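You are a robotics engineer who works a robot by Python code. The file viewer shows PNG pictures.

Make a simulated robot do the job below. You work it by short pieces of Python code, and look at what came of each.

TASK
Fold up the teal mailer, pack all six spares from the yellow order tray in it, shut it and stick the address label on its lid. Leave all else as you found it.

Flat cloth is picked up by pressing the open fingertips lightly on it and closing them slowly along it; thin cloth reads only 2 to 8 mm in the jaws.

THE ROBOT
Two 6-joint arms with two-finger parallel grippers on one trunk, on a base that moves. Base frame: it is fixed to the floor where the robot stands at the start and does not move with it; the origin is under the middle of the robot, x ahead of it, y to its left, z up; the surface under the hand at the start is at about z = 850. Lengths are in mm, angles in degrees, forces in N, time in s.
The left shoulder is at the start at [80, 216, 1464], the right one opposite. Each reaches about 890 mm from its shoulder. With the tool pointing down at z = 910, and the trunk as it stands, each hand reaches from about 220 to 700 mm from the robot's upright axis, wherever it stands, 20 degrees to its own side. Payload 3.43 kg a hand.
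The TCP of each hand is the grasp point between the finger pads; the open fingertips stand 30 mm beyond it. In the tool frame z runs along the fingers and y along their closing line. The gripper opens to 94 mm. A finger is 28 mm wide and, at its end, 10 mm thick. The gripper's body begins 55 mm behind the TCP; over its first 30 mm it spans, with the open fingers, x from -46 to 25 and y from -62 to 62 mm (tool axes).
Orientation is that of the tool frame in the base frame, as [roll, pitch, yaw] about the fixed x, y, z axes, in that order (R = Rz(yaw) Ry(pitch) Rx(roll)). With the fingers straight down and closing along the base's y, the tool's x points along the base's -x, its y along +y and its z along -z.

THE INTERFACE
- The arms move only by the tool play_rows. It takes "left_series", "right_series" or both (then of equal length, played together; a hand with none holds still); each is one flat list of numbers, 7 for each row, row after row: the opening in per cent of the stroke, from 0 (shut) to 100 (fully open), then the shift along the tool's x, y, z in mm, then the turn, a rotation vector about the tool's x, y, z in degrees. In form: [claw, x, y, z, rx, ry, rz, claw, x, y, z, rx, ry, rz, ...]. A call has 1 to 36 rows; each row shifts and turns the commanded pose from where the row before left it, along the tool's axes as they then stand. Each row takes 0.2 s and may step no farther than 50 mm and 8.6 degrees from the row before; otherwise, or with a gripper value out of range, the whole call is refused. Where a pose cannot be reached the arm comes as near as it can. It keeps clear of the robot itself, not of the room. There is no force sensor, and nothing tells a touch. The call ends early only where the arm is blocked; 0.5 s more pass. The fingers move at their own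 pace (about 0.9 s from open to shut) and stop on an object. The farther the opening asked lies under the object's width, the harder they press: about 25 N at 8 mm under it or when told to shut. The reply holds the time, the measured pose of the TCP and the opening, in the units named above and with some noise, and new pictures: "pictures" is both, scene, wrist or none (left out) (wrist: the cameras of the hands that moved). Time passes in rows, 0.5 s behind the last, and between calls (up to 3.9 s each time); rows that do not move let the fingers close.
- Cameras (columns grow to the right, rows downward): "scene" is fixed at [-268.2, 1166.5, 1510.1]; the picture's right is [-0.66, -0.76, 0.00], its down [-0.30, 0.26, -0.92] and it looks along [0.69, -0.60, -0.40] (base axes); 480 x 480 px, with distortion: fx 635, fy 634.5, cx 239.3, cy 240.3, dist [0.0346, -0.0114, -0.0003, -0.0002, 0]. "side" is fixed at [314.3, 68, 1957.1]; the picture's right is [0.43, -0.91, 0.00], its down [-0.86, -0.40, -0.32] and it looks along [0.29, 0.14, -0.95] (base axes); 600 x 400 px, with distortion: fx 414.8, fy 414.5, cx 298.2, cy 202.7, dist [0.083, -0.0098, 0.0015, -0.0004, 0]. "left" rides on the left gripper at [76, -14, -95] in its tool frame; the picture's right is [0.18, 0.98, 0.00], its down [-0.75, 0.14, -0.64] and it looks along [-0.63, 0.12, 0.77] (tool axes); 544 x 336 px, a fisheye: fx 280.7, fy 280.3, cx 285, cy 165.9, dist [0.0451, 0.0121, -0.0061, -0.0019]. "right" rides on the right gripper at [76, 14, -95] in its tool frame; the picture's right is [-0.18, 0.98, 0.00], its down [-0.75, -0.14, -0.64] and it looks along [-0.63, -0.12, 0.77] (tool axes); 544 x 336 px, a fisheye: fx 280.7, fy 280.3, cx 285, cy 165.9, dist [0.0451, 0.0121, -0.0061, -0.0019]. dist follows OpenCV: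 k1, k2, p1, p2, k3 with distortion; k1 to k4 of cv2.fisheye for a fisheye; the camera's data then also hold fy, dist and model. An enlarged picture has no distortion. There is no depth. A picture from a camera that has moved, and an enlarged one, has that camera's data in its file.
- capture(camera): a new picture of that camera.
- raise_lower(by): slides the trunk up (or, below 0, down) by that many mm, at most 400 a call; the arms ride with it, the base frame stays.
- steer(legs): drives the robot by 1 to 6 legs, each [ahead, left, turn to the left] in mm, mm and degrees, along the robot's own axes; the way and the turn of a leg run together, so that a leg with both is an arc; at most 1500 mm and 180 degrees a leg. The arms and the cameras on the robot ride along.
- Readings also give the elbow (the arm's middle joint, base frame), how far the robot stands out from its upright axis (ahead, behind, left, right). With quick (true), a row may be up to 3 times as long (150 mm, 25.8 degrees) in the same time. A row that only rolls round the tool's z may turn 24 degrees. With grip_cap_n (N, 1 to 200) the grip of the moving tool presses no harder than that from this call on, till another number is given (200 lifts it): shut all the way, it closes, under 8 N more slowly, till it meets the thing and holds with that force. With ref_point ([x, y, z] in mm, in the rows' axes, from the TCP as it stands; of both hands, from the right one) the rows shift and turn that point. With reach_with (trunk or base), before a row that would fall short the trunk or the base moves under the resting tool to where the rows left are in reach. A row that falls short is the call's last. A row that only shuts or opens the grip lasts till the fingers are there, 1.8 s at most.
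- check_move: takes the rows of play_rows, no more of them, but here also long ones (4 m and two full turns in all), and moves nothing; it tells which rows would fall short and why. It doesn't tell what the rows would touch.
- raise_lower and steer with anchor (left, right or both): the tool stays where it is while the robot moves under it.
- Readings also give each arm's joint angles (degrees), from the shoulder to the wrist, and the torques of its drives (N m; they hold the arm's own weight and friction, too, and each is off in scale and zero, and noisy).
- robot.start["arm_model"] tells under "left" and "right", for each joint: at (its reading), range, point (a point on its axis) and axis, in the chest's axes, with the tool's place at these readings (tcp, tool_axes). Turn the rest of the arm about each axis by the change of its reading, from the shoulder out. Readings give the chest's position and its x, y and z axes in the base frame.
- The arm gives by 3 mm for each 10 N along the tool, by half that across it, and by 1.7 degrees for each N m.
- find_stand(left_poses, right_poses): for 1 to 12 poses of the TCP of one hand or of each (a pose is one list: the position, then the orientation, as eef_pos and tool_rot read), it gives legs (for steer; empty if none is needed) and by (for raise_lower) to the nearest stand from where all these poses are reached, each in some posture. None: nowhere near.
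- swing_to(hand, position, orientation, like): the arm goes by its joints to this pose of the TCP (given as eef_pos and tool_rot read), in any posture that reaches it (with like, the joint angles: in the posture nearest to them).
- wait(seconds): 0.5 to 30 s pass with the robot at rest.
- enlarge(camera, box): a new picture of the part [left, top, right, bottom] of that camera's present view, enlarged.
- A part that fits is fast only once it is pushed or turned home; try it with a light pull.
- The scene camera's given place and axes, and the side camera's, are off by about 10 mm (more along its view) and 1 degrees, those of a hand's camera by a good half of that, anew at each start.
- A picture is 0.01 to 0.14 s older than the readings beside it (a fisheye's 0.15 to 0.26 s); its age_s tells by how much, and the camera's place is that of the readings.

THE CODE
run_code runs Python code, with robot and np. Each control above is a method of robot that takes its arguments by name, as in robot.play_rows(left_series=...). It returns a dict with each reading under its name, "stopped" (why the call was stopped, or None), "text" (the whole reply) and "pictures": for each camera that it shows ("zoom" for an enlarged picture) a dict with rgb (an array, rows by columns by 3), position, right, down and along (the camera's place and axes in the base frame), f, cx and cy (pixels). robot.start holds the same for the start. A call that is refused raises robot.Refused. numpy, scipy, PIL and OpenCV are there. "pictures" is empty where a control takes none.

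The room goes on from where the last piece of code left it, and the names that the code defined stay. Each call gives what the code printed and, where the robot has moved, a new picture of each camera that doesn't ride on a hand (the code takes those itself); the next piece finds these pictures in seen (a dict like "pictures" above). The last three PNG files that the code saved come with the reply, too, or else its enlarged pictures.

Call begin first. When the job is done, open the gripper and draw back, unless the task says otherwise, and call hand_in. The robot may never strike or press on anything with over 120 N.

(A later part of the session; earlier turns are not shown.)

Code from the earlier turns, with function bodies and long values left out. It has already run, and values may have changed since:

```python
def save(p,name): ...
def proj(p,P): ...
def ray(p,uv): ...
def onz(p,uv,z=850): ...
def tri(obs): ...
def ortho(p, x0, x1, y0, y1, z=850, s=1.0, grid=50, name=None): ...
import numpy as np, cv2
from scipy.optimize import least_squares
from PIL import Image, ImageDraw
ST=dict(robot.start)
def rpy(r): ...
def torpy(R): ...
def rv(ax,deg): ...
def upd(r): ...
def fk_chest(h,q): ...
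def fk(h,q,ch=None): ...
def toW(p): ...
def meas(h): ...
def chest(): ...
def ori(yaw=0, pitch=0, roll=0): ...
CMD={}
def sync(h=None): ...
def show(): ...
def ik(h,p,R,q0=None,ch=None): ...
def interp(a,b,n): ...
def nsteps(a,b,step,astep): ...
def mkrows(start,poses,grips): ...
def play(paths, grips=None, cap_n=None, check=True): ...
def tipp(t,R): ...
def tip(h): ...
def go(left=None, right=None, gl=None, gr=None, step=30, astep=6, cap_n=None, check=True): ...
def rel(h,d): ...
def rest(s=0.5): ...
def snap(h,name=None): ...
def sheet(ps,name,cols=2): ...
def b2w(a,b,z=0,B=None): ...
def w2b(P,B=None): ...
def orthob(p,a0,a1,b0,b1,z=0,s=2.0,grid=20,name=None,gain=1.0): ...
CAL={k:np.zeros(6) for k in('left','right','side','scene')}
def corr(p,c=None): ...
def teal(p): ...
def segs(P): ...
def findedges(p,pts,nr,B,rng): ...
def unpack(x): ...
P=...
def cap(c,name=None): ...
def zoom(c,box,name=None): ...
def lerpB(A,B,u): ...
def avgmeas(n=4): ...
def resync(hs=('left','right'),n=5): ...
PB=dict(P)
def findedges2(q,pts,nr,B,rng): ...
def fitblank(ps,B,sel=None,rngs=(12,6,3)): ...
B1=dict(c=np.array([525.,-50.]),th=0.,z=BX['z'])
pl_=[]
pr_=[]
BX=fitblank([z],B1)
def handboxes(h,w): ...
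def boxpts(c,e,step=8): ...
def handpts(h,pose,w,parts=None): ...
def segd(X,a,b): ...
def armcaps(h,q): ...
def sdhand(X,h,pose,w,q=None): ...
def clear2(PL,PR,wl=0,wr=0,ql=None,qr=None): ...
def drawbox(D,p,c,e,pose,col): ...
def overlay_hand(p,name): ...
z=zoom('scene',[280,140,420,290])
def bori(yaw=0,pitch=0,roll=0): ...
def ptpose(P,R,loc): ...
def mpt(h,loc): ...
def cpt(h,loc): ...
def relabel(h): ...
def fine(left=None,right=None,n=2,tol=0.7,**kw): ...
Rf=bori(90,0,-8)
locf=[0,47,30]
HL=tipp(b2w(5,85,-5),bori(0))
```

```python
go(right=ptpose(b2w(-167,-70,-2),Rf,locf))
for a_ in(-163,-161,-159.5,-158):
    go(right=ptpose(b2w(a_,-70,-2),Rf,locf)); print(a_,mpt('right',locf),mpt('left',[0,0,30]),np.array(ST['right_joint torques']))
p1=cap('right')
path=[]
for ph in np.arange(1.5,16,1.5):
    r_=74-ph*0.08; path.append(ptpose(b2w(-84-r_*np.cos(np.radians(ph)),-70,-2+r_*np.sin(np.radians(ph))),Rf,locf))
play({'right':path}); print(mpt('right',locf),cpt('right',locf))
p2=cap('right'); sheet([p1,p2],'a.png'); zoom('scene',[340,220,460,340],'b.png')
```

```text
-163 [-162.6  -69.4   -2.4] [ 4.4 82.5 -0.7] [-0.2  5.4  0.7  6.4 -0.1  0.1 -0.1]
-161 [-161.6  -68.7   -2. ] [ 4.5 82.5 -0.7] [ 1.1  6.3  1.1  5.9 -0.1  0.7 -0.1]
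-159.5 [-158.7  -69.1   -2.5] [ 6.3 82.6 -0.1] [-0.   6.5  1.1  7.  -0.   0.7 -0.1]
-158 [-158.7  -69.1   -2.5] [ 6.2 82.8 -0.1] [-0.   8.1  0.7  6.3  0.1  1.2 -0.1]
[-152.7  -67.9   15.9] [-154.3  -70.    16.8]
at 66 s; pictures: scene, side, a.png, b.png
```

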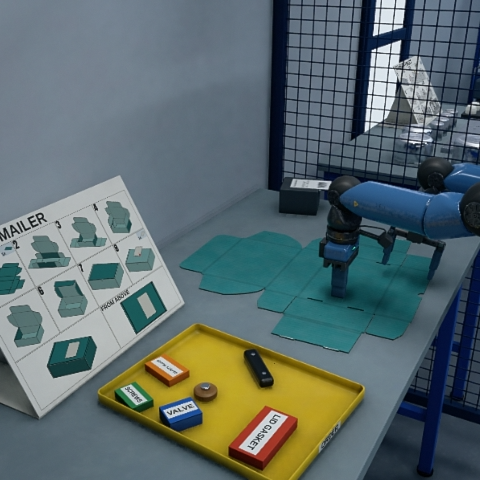

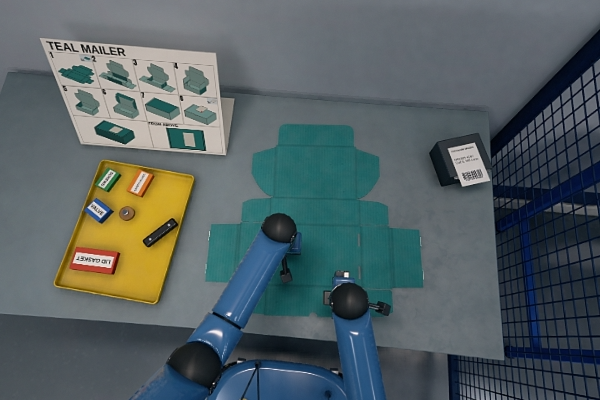

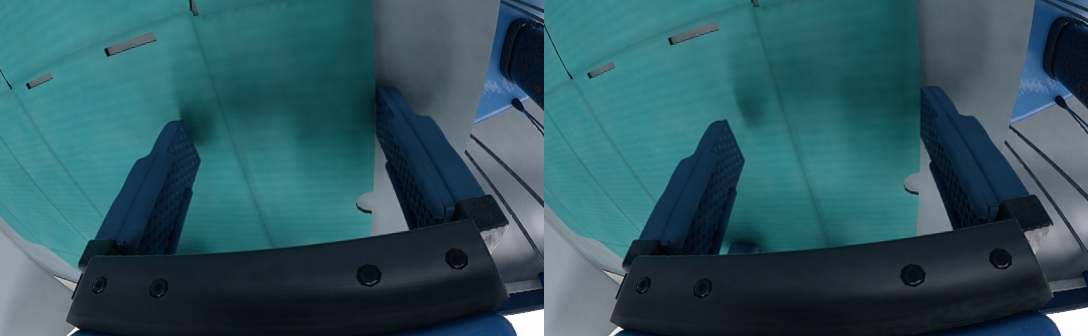

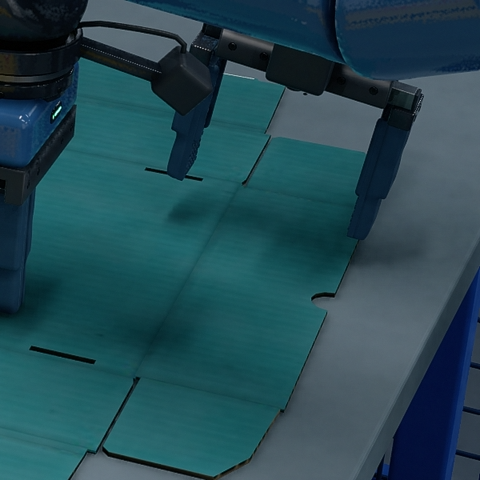

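```python
z=zoom('side',[200,110,460,360]); BX=fitblank([z],BX)
zz=zoom('scene',[330,270,430,370],'b.png')
orthob(cap('right'),-200,0,-160,80,s=4,name='a.png',gain=1.5)
print(mpt('right',locf))
```

```text
fit [542.6 -59.1] 3.65 n 138 med 0.22
[-156.2  -65.    15.9]
at 66 s; pictures: b.png, a.png
```

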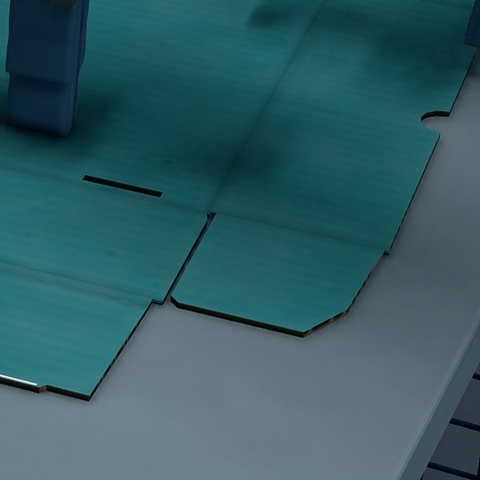

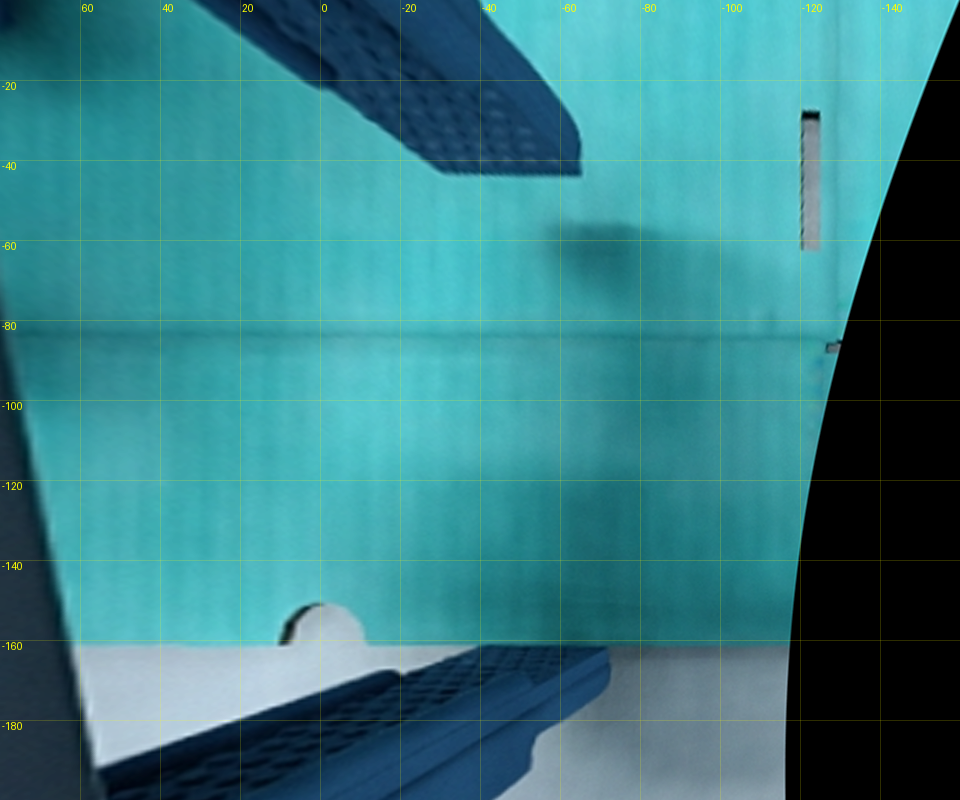

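```python
Rf=bori(90,0,-4)
HL=tipp(b2w(55,30,-9),bori(0))
for a_,z_ in((-167,0),(-140,40)): print(clear2(HL,ptpose(b2w(a_,-40,z_),Rf,locf),94,94))
go(left=rel('left',[0,0,25]),right=ptpose(b2w(-170,-70,15),Rf,locf))
go(left=tipp(b2w(55,30,15),bori(0)),gl=100)
go(right=ptpose(b2w(-168,-40,8),Rf,locf)); show()
go(left=HL,right=ptpose(b2w(-168,-40,-2.8),Rf,locf),step=6); show()
for a_ in(-162,-159.5,-157):
    go(right=ptpose(b2w(a_,-40,-2.8),Rf,locf)); print(a_,mpt('right',locf),mpt('left',[0,0,30]),np.array(ST['right_joint torques']))
p1=cap('right')
path=[]
for ph in np.arange(3,19,3):
    r_=73-ph*0.08; path.append(ptpose(b2w(-84-r_*np.cos(np.radians(ph)),-40,-2.8+r_*np.sin(np.radians(ph))),Rf,locf))
play({'right':path}); print(mpt('right',locf),cpt('right',locf),np.array(ST['right_joint torques']))
p2=cap('right'); sheet([p1,p2],'a.png'); zoom('scene',[320,230,460,370],'b.png')
```

```text
(15.7, 2.3, 0.0, array([-24.7,  50. ,   0. ,  12.5,   0. , -62.1,  28.7]), array([-18.5,  -1.3,   0. ,  96.1,  -1. , -91. , -75.6]))
(9.0, 2.3, 0.0, array([-24.7,  50. ,   0. ,  12.5,   0. , -62.1,  28.7]), array([-17.4,   3. ,   0. ,  98.4,  -0.9, -97.5, -76.7]))
left tcp [597.  -28.9 898.6] tip [597.  -29.  868.6] err [ 1.4 -3.2  0.6] rerr [-0.2  0.1  0.3] w 94.1 q [-25.1  42.    0.   33.5   0.1 -75.5  29.4]
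right tcp [ 423.4 -105.9  894.1] tip [ 425.5 -105.8  864.2] err [ 1.2  1.  -0.1] rerr [-0.1  0.1  0.1] w 93.9 q [-18.7  -1.3   0.   97.7  -1.2 -92.8 -75.6]
chest [  -0.     0.8 1463.6] t 68.9 stopped None
left tcp [595.  -28.9 882.2] tip [595.1 -28.9 852.2] err [-0.6 -3.3  8.2] rerr [ 0.  -0.2  0.3] w 94.1 q [-25.   53.3   0.    6.9   0.  -60.2  29.3]
right tcp [ 420.4 -103.1  882.3] tip [ 422.3 -103.1  852.4] err [-1.8  3.8 -1.1] rerr [-0.2  0.3  0.2] w 93.9 q [-18.9  -1.4   0.   95.7  -1.1 -90.9 -75.3]
chest [  -3.2    0.4 1462.6] t 70.1 stopped None
-162 [-163.5  -38.5   -2.5] [54.3 26.8 -0.8] [-0.7  7.9  1.3  6.   0.1  0.5  0.1]
-159.5 [-161.   -39.2   -0.2] [54.3 26.8 -0.8] [ 0.4  8.   0.8  5.8 -0.   0.4 -0.1]
-157 [-160.1  -38.7   -1.7] [54.3 26.8 -0.8] [ 0.7 10.3  1.   6.9 -0.3  1.5 -0.1]
[-151.7  -39.7   18.2] [-152.1  -40.    19.3] [-0.   7.3  1.   6.4  0.1  0.  -0.1]
at 73 s; pictures: scene, side, a.png, b.png
```

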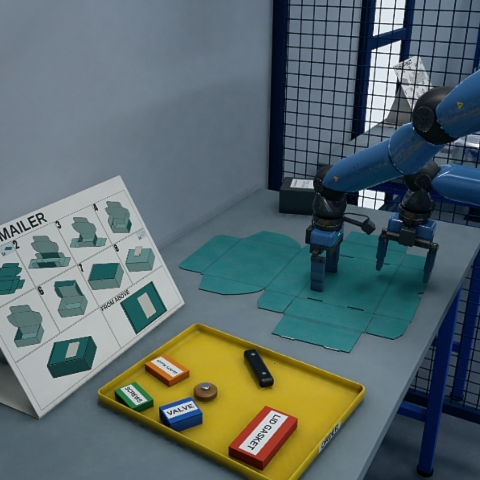

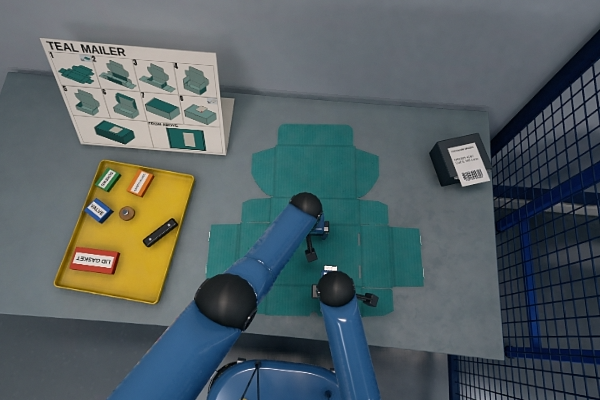

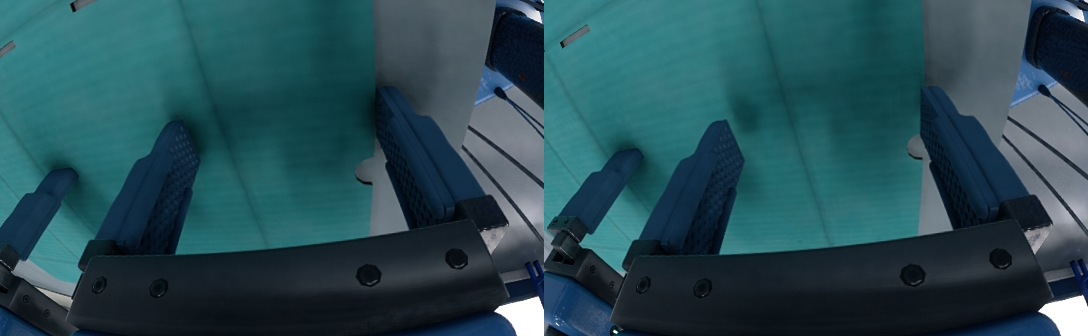

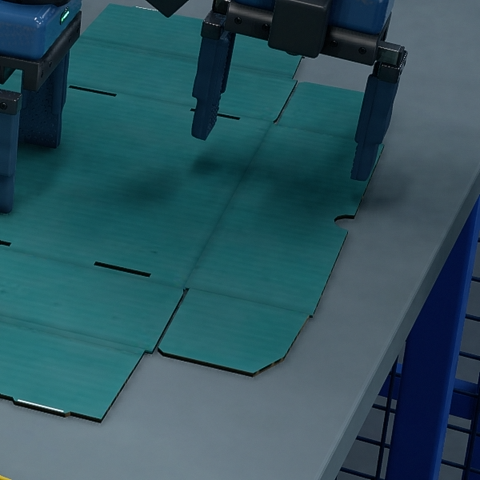

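```python
go(left=rel('left',[0,0,40]),right=rel('right',[0,-20,25]))
z=zoom('side',[200,110,460,360]); BX=fitblank([z],BX)
go(left=tipp(b2w(103,250,30),bori(0)),right=tipp(b2w(103,-250,30),bori(0)),gl=0,gr=0); show()
go(left=tipp(b2w(103,250,-4.5),bori(0)),right=tipp(b2w(103,-250,-4.5),bori(0)),step=10); show()
B1=dict(c=np.array([434.,-50.]),th=0.,z=BX['z'])
pl_=[];pr_=[]
for u in np.linspace(0,1,15):
    B=lerpB(BX,B1,u)
    pl_.append(tipp(b2w(94,250,-4.5,B),ori(B['th']))); pr_.append(tipp(b2w(94,-250,-4.5,B),ori(B['th'])))
play({'left':pl_,'right':pr_}); show()
go(left=rel('left',[5,0,0]),right=rel('right',[5,0,0]))
go(left=rel('left',[0,0,70]),right=rel('right',[0,0,70])); show()
z=zoom('side',[200,140,460,390],'a.png')
```

```text
Traceback (most recent call last):
  File "code21", line 2, in <module>
    go(left=rel('left',[0,0,40]),right=rel('right',[0,-20,25]))
    ~~^^^^^^^^^^^^^^^^^^^^^^^^^^^^^^^^^^^^^^^^^^^^^^^^^^^^^^^^^
RuntimeError: left row 1/2 unreachable e=11.6 q=[-24.6  58.1   0.    2.    0.  -62.4  28.6]
at 73 s; pictures: none, as the robot has not moved
```

```python
ik0=ik
def ik(h,p,R,q0=None,ch=None):
    q0=np.array(ST[h+'_joint angles'] if q0 is None else q0,float)
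    if q0[3]<25: q0=q0.copy(); q0[1]-=(25-q0[3])/2; q0[3]=25
    return ik0(h,p,R,q0,ch)
go(left=rel('left',[-15,10,40]),right=rel('right',[0,-20,25]),step=10); show()
z=zoom('side',[200,110,460,360]); BX=fitblank([z],BX)
go(left=tipp(b2w(103,250,30),bori(0)),right=tipp(b2w(103,-250,30),bori(0)),gl=0,gr=0); show()
print(ik('left',*tipp(b2w(103,250,-4.5),bori(0))),ik('right',*tipp(b2w(103,-250,-4.5),bori(0))))
```

```text
left tcp [579.  -16.6 915.6] tip [578.9 -16.8 885.6] err [-1.6 -1.   1.6] rerr [-0.3  0.2  0.4] w 94.1 q [-24.6  34.7   0.   50.1   0.3 -84.9  28.9]
right tcp [ 437.3 -123.9  929.7] tip [ 439.4 -123.8  899.8] err [-0.8  2.  -0.8] rerr [-0.1 -0.   0.2] w 93.9 q [-15.1   0.3   0.  102.4  -0.9 -98.9 -79.3]
chest [  -0.4    0.7 1463.4] t 74.8 stopped None
fit [543.6 -59.6] 4.08 n 135 med 0.23
left tcp [625.9 195.7 914.8] tip [625.8 195.5 884.8] err [-2.6 -1.4  1.8] rerr [-0.5  0.2 -0.2] w 0.0 q [ -1.6  33.7   0.   51.4   0.4 -85.2   5.9]
right tcp [ 664.1 -299.8  913.9] tip [ 664.1 -299.9  883.9] err [0.  1.8 0.9] rerr [-0.2  0.1 -0.2] w 0.0 q [  7.8  54.1   0.   12.2  -0.2 -66.3 -12. ]
chest [   1.1    0.3 1464.2] t 78.5 stopped None
(array([ -1.6,  37.2,   0. ,  38.5,   0. , -75.7,   6. ]), 6.44327774072276e-13) (array([  8. ,  50.9,   0. ,  12.5,   0. , -60.7, -12.4]), 14.556919511305615)
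at 78 s; pictures: scene, side, 126_zoom.png
```

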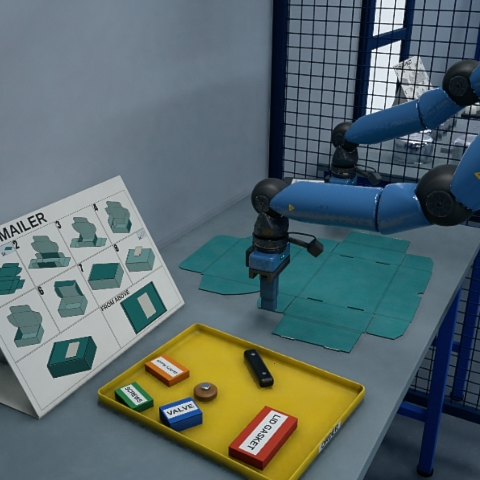

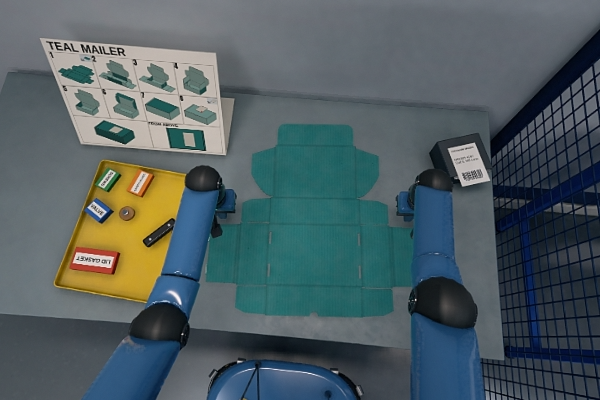

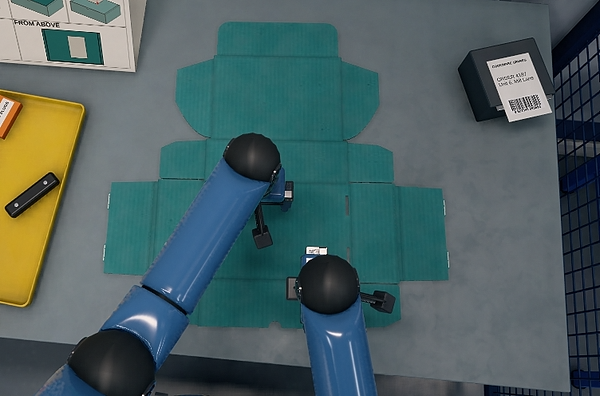

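```python
go(left=rel('left',[-20,0,80]),right=rel('right',[-30,0,80]))
def trunk(by):
    c0=chest()[0]; r=upd(robot.raise_lower(by=by)); print('trunk',r['stopped'],chest()[0])
    for h in CMD: CMD[h]=(CMD[h][0]+np.array([0,0,by]),CMD[h][1])
trunk(-60); show()
go(left=tipp(b2w(103,250,20),bori(0)),right=tipp(b2w(103,-250,20),bori(0))); show()
go(left=tipp(b2w(103,250,-4.5),bori(0)),right=tipp(b2w(103,-250,-4.5),bori(0)),step=10); show()
B1=dict(c=np.array([434.,-50.]),th=0.,z=BX['z'])
pl_=[];pr_=[]
for u in np.linspace(0,1,15):
    B=lerpB(BX,B1,u)
    pl_.append(tipp(b2w(94,250,-4.5,B),ori(B['th']))); pr_.append(tipp(b2w(94,-250,-4.5,B),ori(B['th'])))
play({'left':pl_,'right':pr_}); show()
go(left=rel('left',[5,0,0]),right=rel('right',[5,0,0]))
go(left=rel('left',[0,0,70]),right=rel('right',[0,0,70])); show()
z=zoom('side',[200,140,460,390],'a.png')
```

```text
trunk None [   0.2   -0.1 1405.6]
left tcp [605.4 194.6 934.7] tip [605.3 194.3 904.7] err [-3.2 -2.5  1.7] rerr [-0.5  0.1  0.5] w 0.0 q [  -1.7   28.8    0.    74.1    0.4 -103.     6.6]
right tcp [ 635.8 -299.6  934. ] tip [ 635.7 -299.7  904. ] err [1.7 2.  1. ] rerr [-0.2  0.2 -0.2] w 0.0 q [  8.1  35.9   0.   61.6  -0.2 -97.7 -12.5]
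chest [   0.2   -0.1 1405.6] t 81.7 stopped None
left tcp [627.  197.4 904. ] tip [627.  197.2 874. ] err [-1.5  0.3  1. ] rerr [-0.5  0.1  0.5] w 0.0 q [ -1.5  32.6   0.   62.2   0.4 -94.9   6.4]
right tcp [ 663.8 -299.4  902.1] tip [ 663.7 -299.5  872.1] err [-0.2  2.2 -0.9] rerr [-0.2  0.2 -0.2] w 0.0 q [  7.7  43.8   0.   41.8  -0.2 -85.7 -12.1]
chest [   0.6    0.3 1405.4] t 83.1 stopped None
left tcp [625.8 195.7 880.7] tip [625.7 195.4 850.7] err [-2.8 -1.4  2.2] rerr [-0.5  0.1  0.5] w 0.0 q [ -1.6  33.    0.   57.2   0.4 -90.3   6.4]
right tcp [ 663.4 -299.8  880.6] tip [ 663.3 -299.9  850.6] err [-0.7  1.9  2.1] rerr [-0.2  0.1  0. ] w 0.0 q [  7.8  45.9   0.   33.5  -0.2 -79.5 -12.1]
chest [   1.    -0.2 1404.8] t 84.1 stopped None
left tcp [525.5 197.3 880. ] tip [525.3 197.3 850. ] err [-2.5 -2.7  1.5] rerr [-0.   0.3  0.4] w 0.0 q [  -1.9   14.5    0.    86.     0.1 -100.9    2.7]
right tcp [ 528.9 -298.3  878.6] tip [ 528.9 -298.3  848.6] err [0.9 1.7 0.1] rerr [ 0.  -0.1  0.2] w 0.0 q [ 10.   16.3   0.   83.4   0.  -99.7 -10.4]
chest [   1.1   -0.5 1404.7] t 88.1 stopped None
left tcp [529.4 198.2 952.6] tip [529.2 198.1 922.6] err [-3.6 -1.8  4.1] rerr [-0.1  0.4  0.5] w 0.0 q [  -1.8   17.2    0.    95.3    0.1 -112.8    2.6]
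right tcp [ 532.5 -298.4  949.1] tip [ 532.5 -298.4  919.1] err [-0.5  1.6  0.6] rerr [ 0.  -0.1  0.2] w 0.0 q [  10.    18.7    0.    92.4    0.  -110.9  -10.4]
chest [  -0.5   -0.2 1404.9] t 90.2 stopped None
at 90 s; pictures: scene, side, a.png
```

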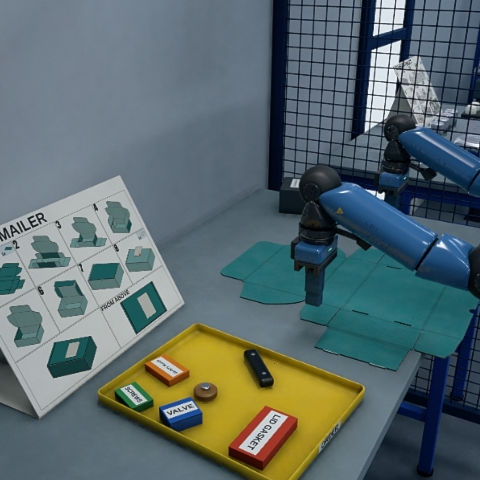

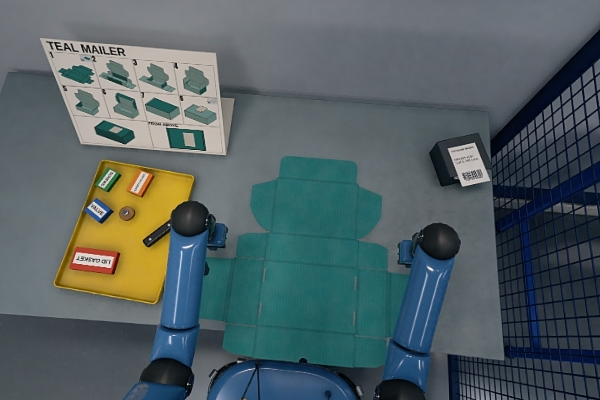

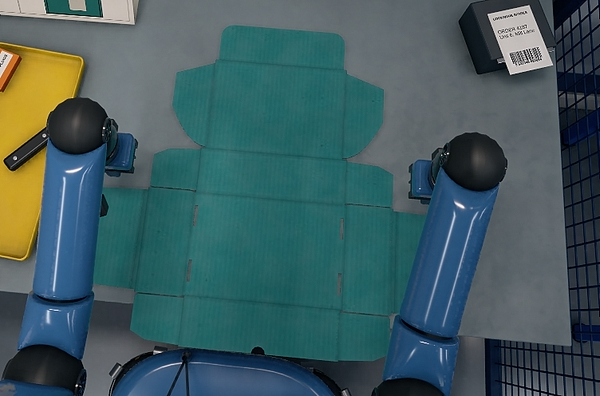

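```python
def drive(a,l,t=0):
    c0,C0=chest(); r=upd(robot.steer(legs=[[a,l,t]])); upd(robot.wait(seconds=0.5)); c1,C1=chest(); print('drive',r['stopped'],c1,np.degrees(np.arctan2(C1[1,0],C1[0,0])))
    sync()
drive(-70,-30)
z=zoom('side',[200,140,460,390]); BX=fitblank([z],B1)
HL=tipp(b2w(10,95,-6),bori(0))
def Rp(t): return bori(90,0,-t)
for a_,z_,t in((-165,-12,25),(-150,-12,25),(-140,30,25),(-84,50,8),(-55,45,0)): print(clear2(HL,ptpose(b2w(a_,-75,z_),Rp(t),locf),0,94))
```

```text
drive None [ -72.9  -30.4 1405.1] -0.3111020104649886
fit [432.3 -52.7] 0.17 n 133 med 0.21
(96.7, 0.0, 0.0, array([-17.9,  16.3,   0. ,  82.8,   0.1, -99.1,  18.4]), array([-30.2, -18.9,   0. , 119.7, -12.3, -79.1, -60.2]))
(91.5, 0.0, 0.0, array([-17.9,  16.3,   0. ,  82.8,   0.1, -99.1,  18.4]), array([-28.5, -16.8,   0. , 118.1, -11.7, -79.2, -62. ]))
(89.3, 0.0, 0.0, array([-17.9,  16.3,   0. ,  82.8,   0.1, -99.1,  18.4]), array([-27.5, -14.3,   0. , 123.7, -11.1, -87. , -64.6]))
(76.7, 0.0, 0.0, array([-17.9,  16.3,   0. ,  82.8,   0.1, -99.1,  18.4]), array([ -18.7,    5.2,    0. ,  108.5,   -2.6, -106.2,  -72.7]))
(70.9, 0.0, 0.0, array([-17.9,  16.3,   0. ,  82.8,   0.1, -99.1,  18.4]), array([ -16.1,   13.9,    0. ,   95.4,   -0. , -109.4,  -74.4]))
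at 92 s; pictures: scene, side, 140_zoom.png
```

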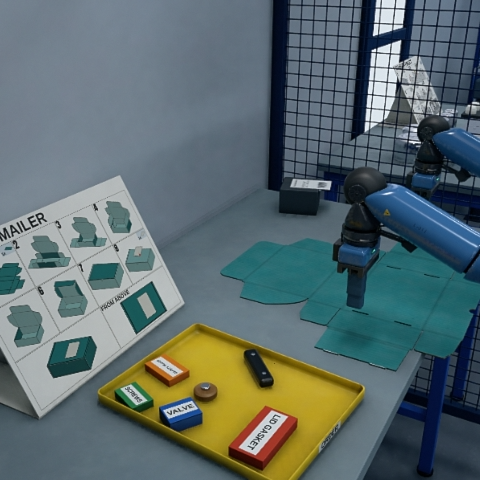

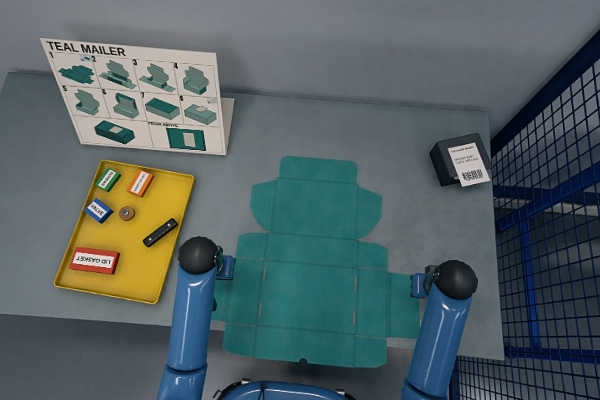

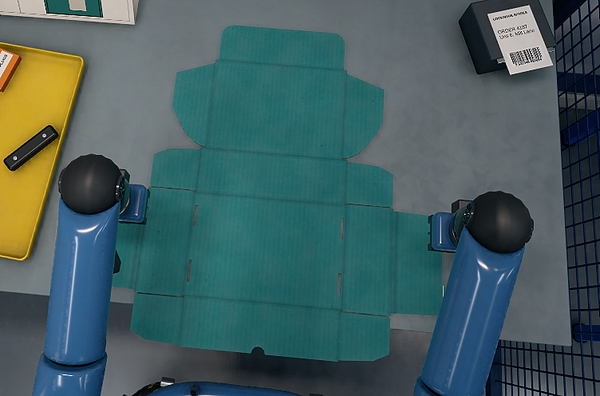

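```python
def frontpose(ph,d,t,b=-75):
    f=np.radians(ph); E=np.array([-84-77.3*np.cos(f)-3*np.sin(f),77.3*np.sin(f)-3*np.cos(f)])
    T=E+d*np.array([np.sin(np.radians(t)),-np.cos(np.radians(t))])
    return ptpose(b2w(T[0],b,T[1]),Rp(t),locf)
go(left=tipp(b2w(10,95,20),bori(0)),right=ptpose(b2w(-180,-90,30),Rp(25),locf),gr=100)
go(left=HL,right=ptpose(b2w(-170,-75,-17),Rp(25),locf),step=10); show()
go(right=frontpose(-3,15,25)); print(np.array(ST['right_joint torques']))
for ph in(3,8,15,30):
    go(right=frontpose(ph,15,25),step=8); print(ph,mpt('right',locf),cpt('right',locf),np.array(ST['right_joint torques']))
cap('right','a.png'); zoom('scene',[350,220,480,380],'b.png')
```

```text
left tcp [443.3  43.3 882.7] tip [443.5  43.4 852.7] err [1.3 1.  5.7] rerr [ 0.2 -0.3  0. ] w 0.0 q [ -18.2   16.4    0.    83.6   -0.2 -100.1   18.5]
right tcp [ 290.6 -128.   882.1] tip [ 303.4 -128.   854.9] err [-1.8  0.1 -1. ] rerr [ 0.2 -0.1 -0.3] w 93.6 q [-30.7 -20.2   0.  119.8 -12.6 -77.9 -59.2]
chest [ -73.   -27.7 1404.5] t 99.0 stopped None
[-0.5  1.8  0.8  7.1 -0.3  0.4 -0. ]
3 [-156.7  -74.8  -13. ] [-155.   -75.   -12.5] [ 0.3  3.1  0.9  6.8 -0.2  0.4 -0.1]
8 [-155.4  -75.5   -6.5] [-154.6  -75.    -5.8] [ 0.5  3.   1.3  7.6 -0.4  0.6 -0.2]
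15 [-154.5  -76.2    1.7] [-153.1  -75.     3.5] [ 0.3  4.3  0.9  8.5 -0.2  1.  -0.1]
30 [-147.3  -78.    21.8] [-146.1  -75.    22.5] [-0.5  6.5  1.1  8.9  0.1  1.8  0.1]
at 102 s; pictures: scene, side, a.png, b.png
```

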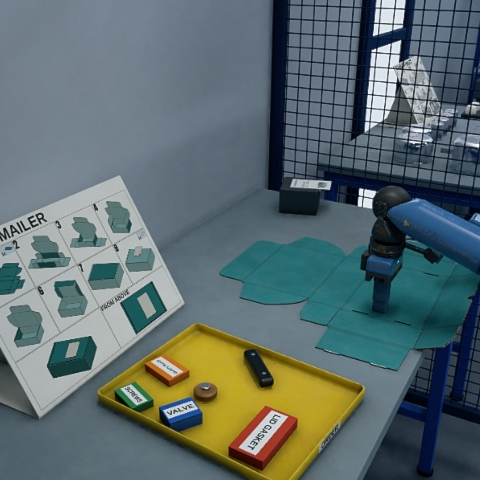

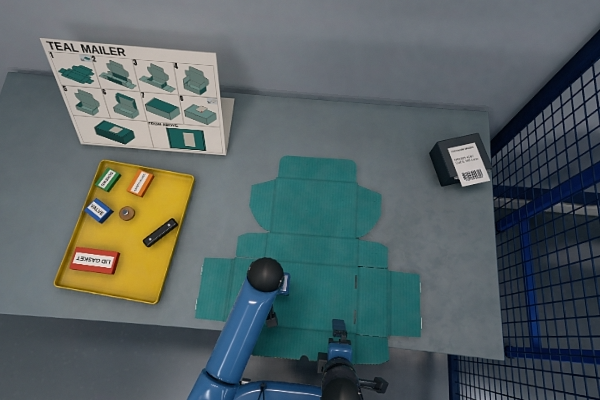

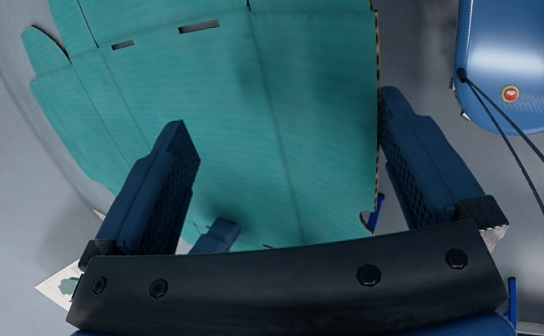

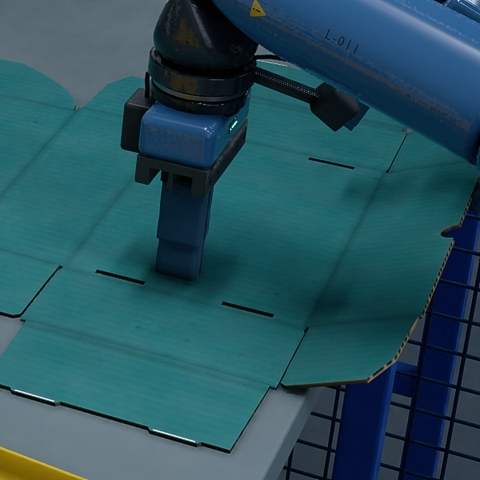

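```python
pa=cap('right')
z=zoom('side',[180,140,460,390]); Bt=fitblank([z],dict(BX,th=3.),sel=lambda p:p[:,0]>-90)
go(right=rel('right',[-15,0,-8]),step=8)
pb=cap('right'); sheet([pa,pb],'a.png'); zoom('scene',[350,260,480,390],'b.png')
z=zoom('side',[180,140,460,390],'c.png'); BX=fitblank([z],Bt,sel=lambda p:p[:,0]>-90)
```

```text
fit [434.  -53.9] 0.8 n 120 med 0.22
fit [433.8 -53.3] 0.74 n 120 med 0.13
at 104 s; pictures: scene, side, a.png, b.png, c.png
```

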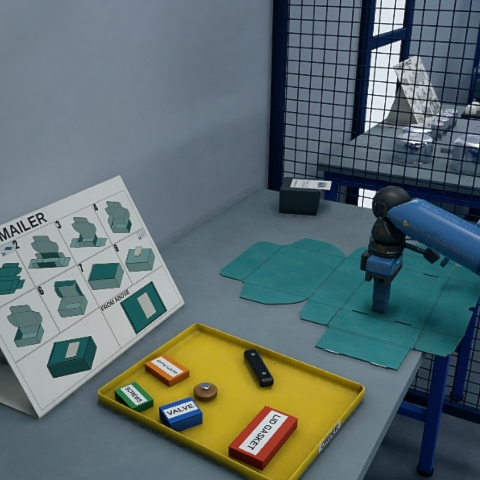

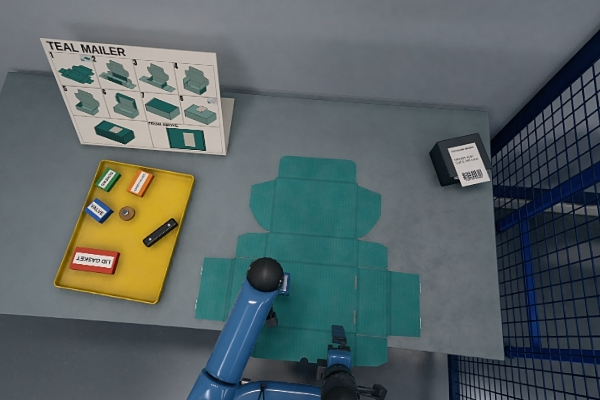

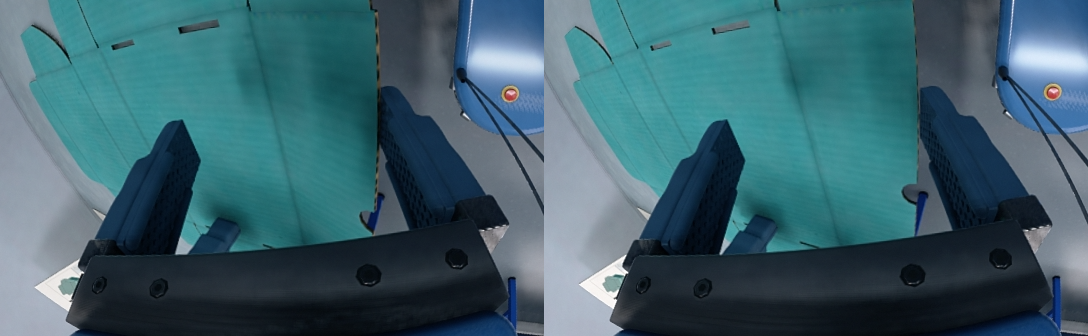

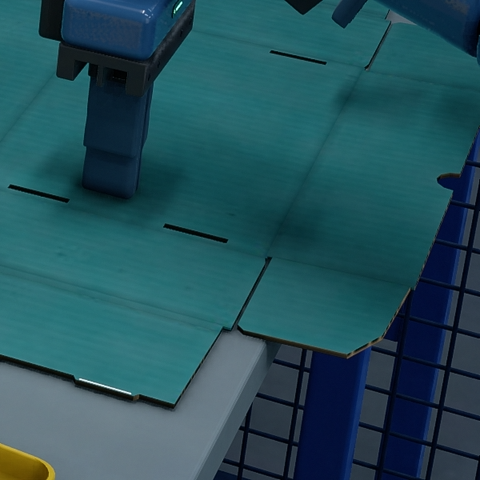

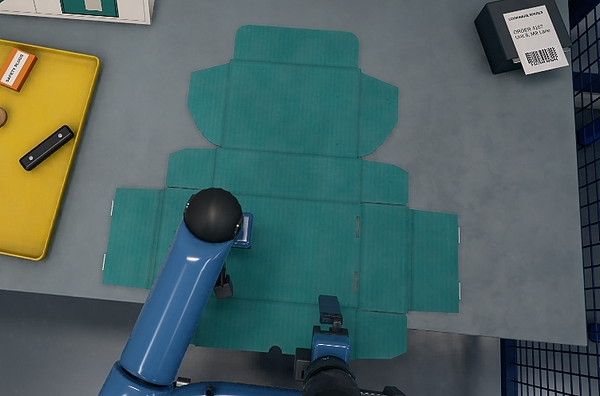

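```python
PAN={}
def addp(n,par,hp,ax,poly): PAN[n]=dict(par=par,hp=np.array([hp[0],hp[1],-1.5]),ax=np.array([ax[0],ax[1],0.]),poly=np.array([[x,y,0.] for x,y in poly]))
addp('base',None,(0,0),(1,0),[(-84,-127.5),(84,-127.5),(84,127.5),(-84,127.5)])
addp('front','base',(-84,0),(0,1),[(-84,-125.5),(-161.3,-125.5),(-161.3,-10),(-154,-7),(-151,0),(-154,7),(-161.3,10),(-161.3,125.5),(-84,125.5)])
addp('back','base',(84,0),(0,-1),[(84,-125),(160,-125),(160,125),(84,125)])
addp('lid','back',(160,0),(0,-1),[(160,-118),(326,-118),(326,118),(160,118)])
addp('tuck','lid',(326,0),(0,-1),[(326,-112.3),(378,-112.3),(391,-107),(396.7,-94),(396.7,94),(391,107),(378,112.3),(326,112.3)])
for s,n in((1,'L'),(-1,'R')):
    m=lambda L:[(a,s*b) for a,b in L]
    addp('fe'+n,'front',(0,s*125.5),(s,0),m([(-87,125.5),(-88,202),(-91,205),(-144,205),(-156,181),(-159,125.5)]))
    addp('be'+n,'back',(0,s*125),(s,0),m([(87,125),(88,202),(91,205),(144,205),(156,181),(159,125)]))
    addp('wing'+n,'lid',(0,s*118),(s,0),m([(163,118),(166,133),(175,148),(195,165),(232,185),(295,185),(318,118)]))
    addp('side'+n,'base',(0,s*127.5),(s,0),m([(-85.5,127.5),(-85.5,206),(85.5,206),(85.5,127.5)]))
    addp('strip'+n,'side'+n,(0,s*206),(s,0),m([(-81.5,206),(-81,213),(81,213),(81.5,206)]))
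    addp('inner'+n,'strip'+n,(0,s*213),(s,0),m([(-81,213),(-79,287.2),(-60,287.2),(-58,290.5),(-31,290.5),(-29,287.2),(29,287.2),(31,290.5),(58,290.5),(60,287.2),(79,287.2),(81,213)]))
ANG={n:0. for n in PAN}
def ptf(n,A=None):
    A=A or ANG; P=PAN[n]
    if P['par'] is None: return np.eye(3),np.zeros(3)
    R,t=ptf(P['par'],A); Ri=rv(P['ax'],A[n]); return R@Ri,t+R@(P['hp']-Ri@P['hp'])
def pb(n,X,A=None):
    R,t=ptf(n,A); return np.asarray(X,float)@R.T+t
def pw(n,X,A=None,B=None):
    Y=pb(n,X,A); return b2w(Y[...,0],Y[...,1],Y[...,2],B)
def dens(poly,step=8):
    out=[]
    for a,b in zip(poly,np.roll(poly,-1,0)):
        k=max(1,int(np.linalg.norm(b-a)/step)); out+=[a+(b-a)*i/k for i in range(k)]
    return np.array(out+[poly[0]])
def overlay(p,name=None,A=None,B=None,only=None,scale=1,gain=1.2,col=(255,255,0)):
    I=Image.fromarray(np.clip(p['rgb']*gain,0,255).astype(np.uint8))
    if scale!=1: I=I.resize((int(I.size[0]*scale),int(I.size[1]*scale)),Image.BICUBIC)
    D=ImageDraw.Draw(I,'RGBA')
    for n in PAN:
        if only and n not in only: continue
        X=pw(n,dens(PAN[n]['poly']),A,B); ok=(X-p['position'])@p['along']>5; uv=(proj(p,X)+.5)*scale-.5
        for i in range(len(uv)-1):
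            if ok[i] and ok[i+1] and np.abs(uv[i:i+2]).max()<5000: D.line([tuple(uv[i]),tuple(uv[i+1])],fill=col+(150,))
    if name: I.save(name)
    return I
def solve_ang(p,uv,n,X,names,A=None):
    A=dict(A or ANG); uv=np.array(uv,float)
    def f(x):
        A.update(zip(names,x)); return (proj(p,pw(n,X,A))-uv).ravel()
    s=least_squares(f,[A[k] for k in names]); print(dict(zip(names,np.round(s.x,1))),'res',s.fun); return dict(zip(names,s.x))
go(right=rel('right',[-15,0,0]),step=8)
z=zoom('scene',[350,260,480,390]); ANG['front']=5; overlay(z,'a.png',scale=1.5); overlay(cap('right'),'b.png',scale=1.5)
```

```text
at 104 s; pictures: scene, side, a.png, b.png
```

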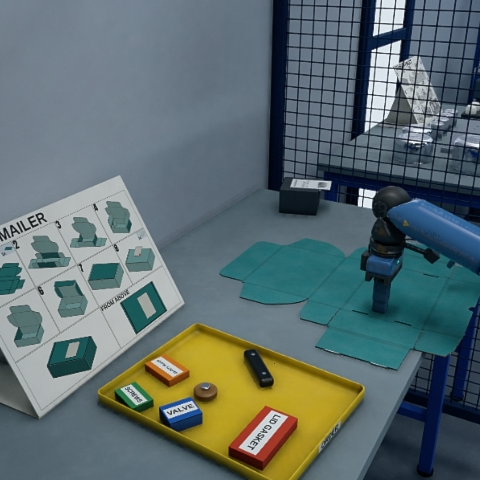

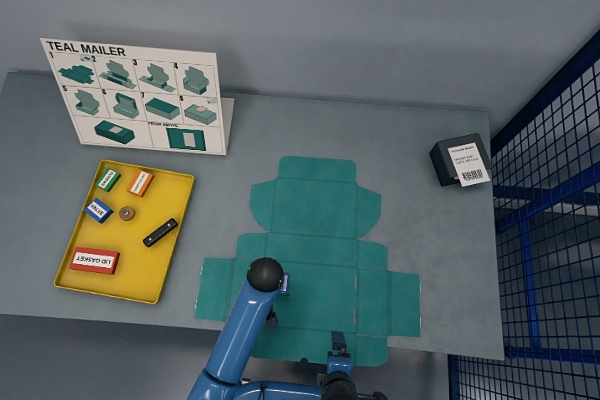

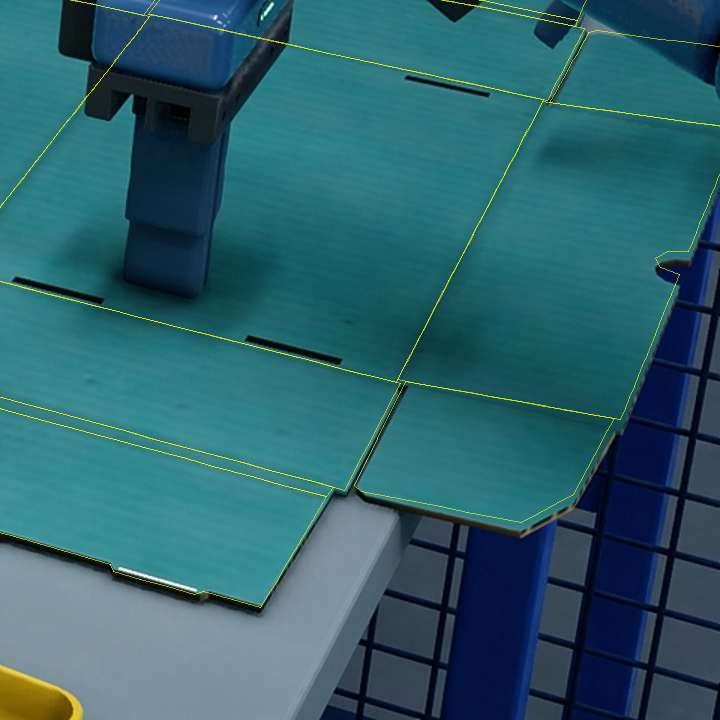

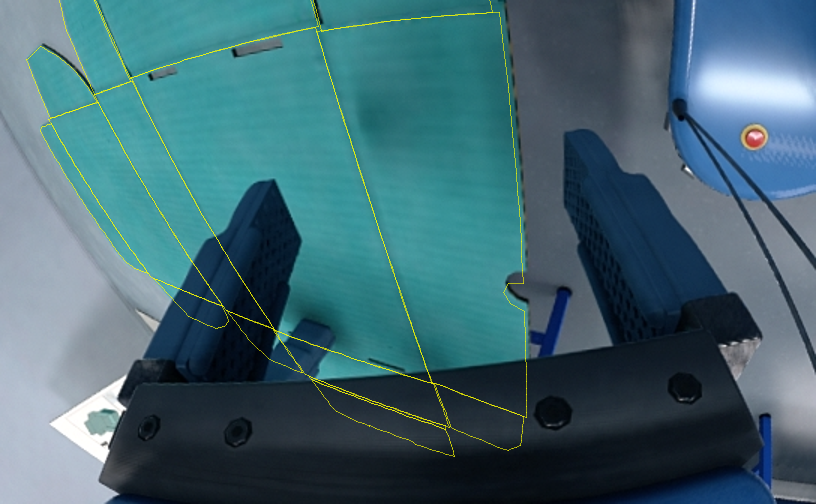

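```python
go(left=tipp(b2w(10,95,-8),bori(0)))
go(right=frontpose(-4,15,25),step=10)
for ph,d,t in((15,15,25),(30,15,25),(45,16,22),(60,18,18),(75,20,10),(90,20,0)):
    go(right=frontpose(ph,d,t),step=7,astep=3); print(ph,mpt('right',locf),cpt('right',locf),np.array(ST['right_joint torques']))
za=zoom('scene',[350,240,480,390]); ANG['front']=90; a=overlay(za)
go(right=[frontpose(75,22,10),frontpose(60,22,18),frontpose(45,20,22),frontpose(30,20,25)],step=10)
zb=zoom('scene',[350,240,480,390]); ANG['front']=55; b=overlay(zb); sheet([a,b],'a.png'); overlay(cap('right'),'b.png',scale=1.5)
```

```text
15 [-153.7  -76.4    3.1] [-153.1  -75.     3.5] [ 0.3  4.2  1.1  8.1 -0.3  0.8 -0.2]
30 [-146.3  -77.7   20.6] [-146.1  -75.    22.5] [ 0.5  5.5  1.4  8.  -0.3  1.5 -0. ]
45 [-137.8  -76.7   36.9] [-134.8  -75.    37.7] [0.6 6.3 1.1 8.  0.  1.7 0.1]
60 [-122.4  -75.9   48.1] [-119.7  -75.    48.3] [ 0.6  7.   0.8  7.2 -0.1  1.5  0. ]
75 [-104.9  -76.1   56.4] [-103.4  -75.    54.2] [ 0.8  9.6  1.   6.4 -0.2  0.8 -0.1]
90 [-87.3 -75.7  56.7] [-87.  -75.   57.3] [ 0.6 11.2  0.8  6.1 -0.1  0.4 -0. ]
at 116 s; pictures: scene, side, a.png, b.png
```

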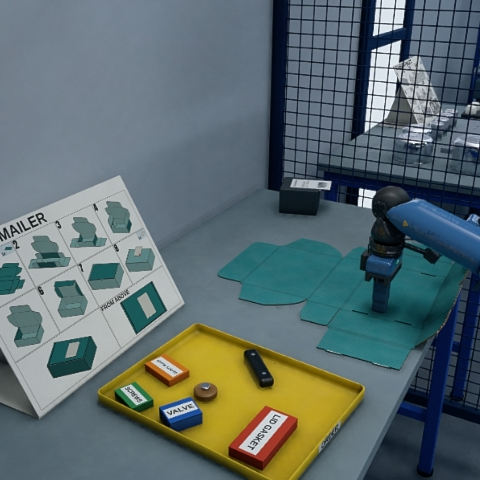

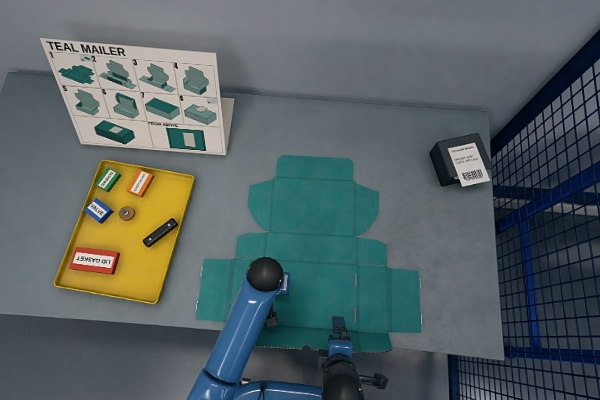

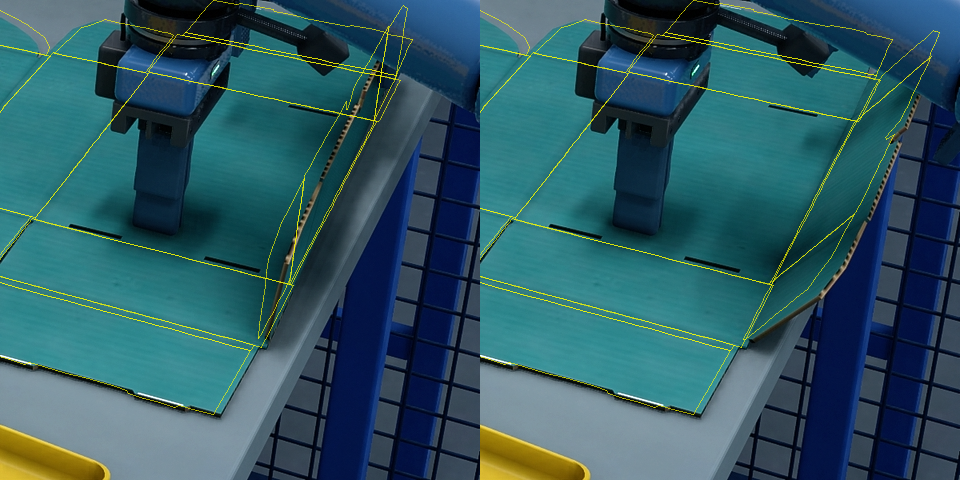

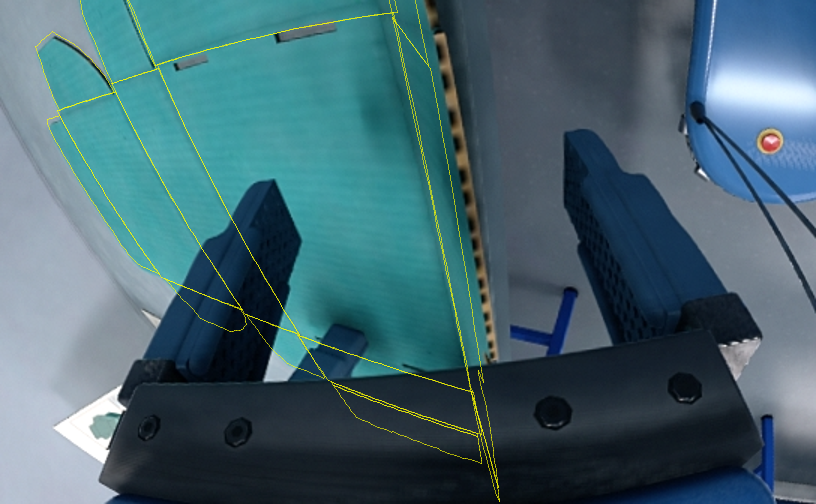

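```python
z=zoom('side',[180,140,460,390]); BX=fitblank([z],dict(BX,th=2.5),sel=lambda p:p[:,0]>-82)
solve_ang(zb,(342,297),'feL',[-144,205,-1.5],['front'])
solve_ang(zb,(364,268),'feL',[-156,181,-1.5],['front'])
solve_ang(za,(290,247),'feL',[-156,181,-1.5],['front'])
ANG['front']=44; overlay(zb,'a.png',scale=1.5); overlay(z,'b.png',scale=1.5)
```

```text
fit [437.1 -54.3] 2.08 n 120 med 0.15
{'front': np.float64(48.6)} res [-0.4  0.4]
{'front': np.float64(49.1)} res [ 1.  -0.9]
{'front': np.float64(85.3)} res [  6.9 -22.5]
at 116 s; pictures: a.png, b.png
```

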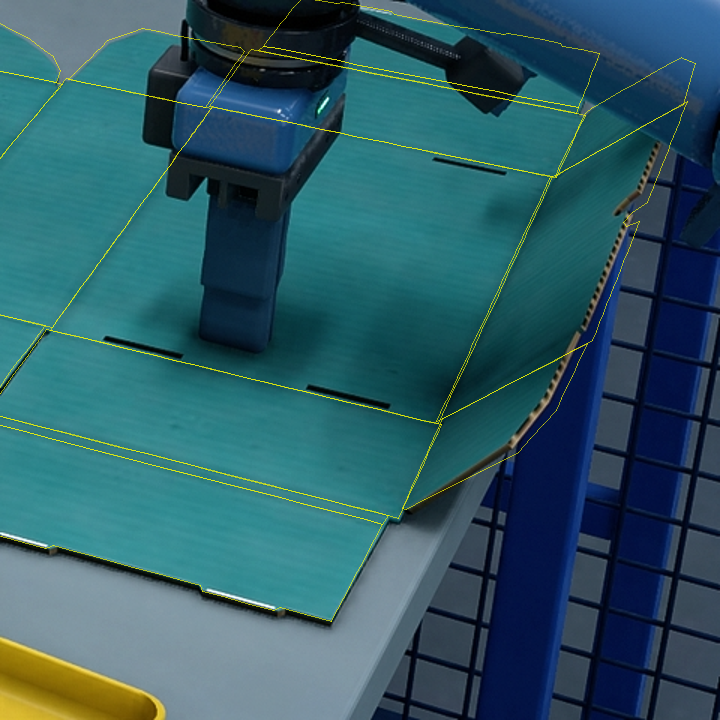

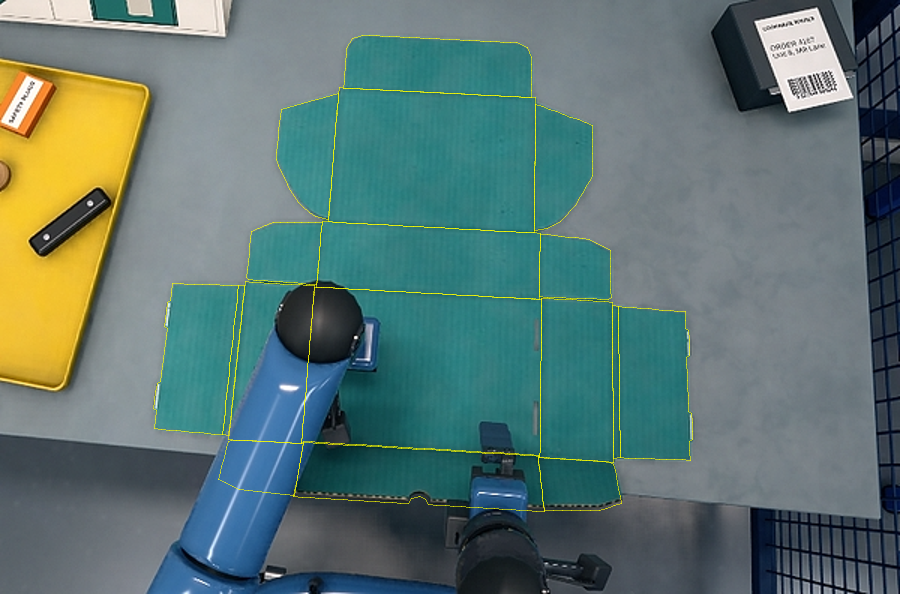

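```python
def frontpush(ph,r=60,t=0,b=-60):
    f=np.radians(ph); T=np.array([-84-r*np.cos(f)-1.5*np.sin(f),-1.5+r*np.sin(f)-1.5*np.cos(f)])
    return ptpose(b2w(T[0],b,T[1]),Rp(t),locf)
print(clear2(CMD['left'],frontpush(135),0,94))
go(right=[frontpose(40,22,22,-60),frontpose(60,20,18,-60),frontpose(75,20,10,-60),frontpush(90),frontpush(105),frontpush(115),frontpush(125)],step=8,astep=3)
print(mpt('right',locf),cpt('right',locf),np.array(ST['right_joint torques']))
za=zoom('scene',[350,240,480,390]); z=zoom('side',[180,140,460,390]); BX=fitblank([z],BX,sel=lambda p:p[:,0]>-82)
ANG['front']=125; a=overlay(za)
go(right=[frontpush(110),frontpush(90),frontpush(65)],step=10)
zb=zoom('scene',[350,240,480,390]); ANG['front']=85; b=overlay(zb); sheet([a,b],'a.png'); overlay(cap('right'),'b.png',scale=1.5)
```

```text
(56.5, 0.0, 0.0, array([-18.1,  16.4,   0. ,  82. ,   0. , -98.5,  19.2]), array([ -17. ,   17.2,    0. ,   89.9,    0. , -107.2,  -75.4]))
[-51.7 -59.7  48.3] [-50.8 -60.   48.5] [ 0.6 14.6  1.2  6.9 -0.2  1.2 -0. ]
fit [437.8 -54.4] 2.38 n 100 med 0.11
at 122 s; pictures: scene, side, a.png, b.png
```

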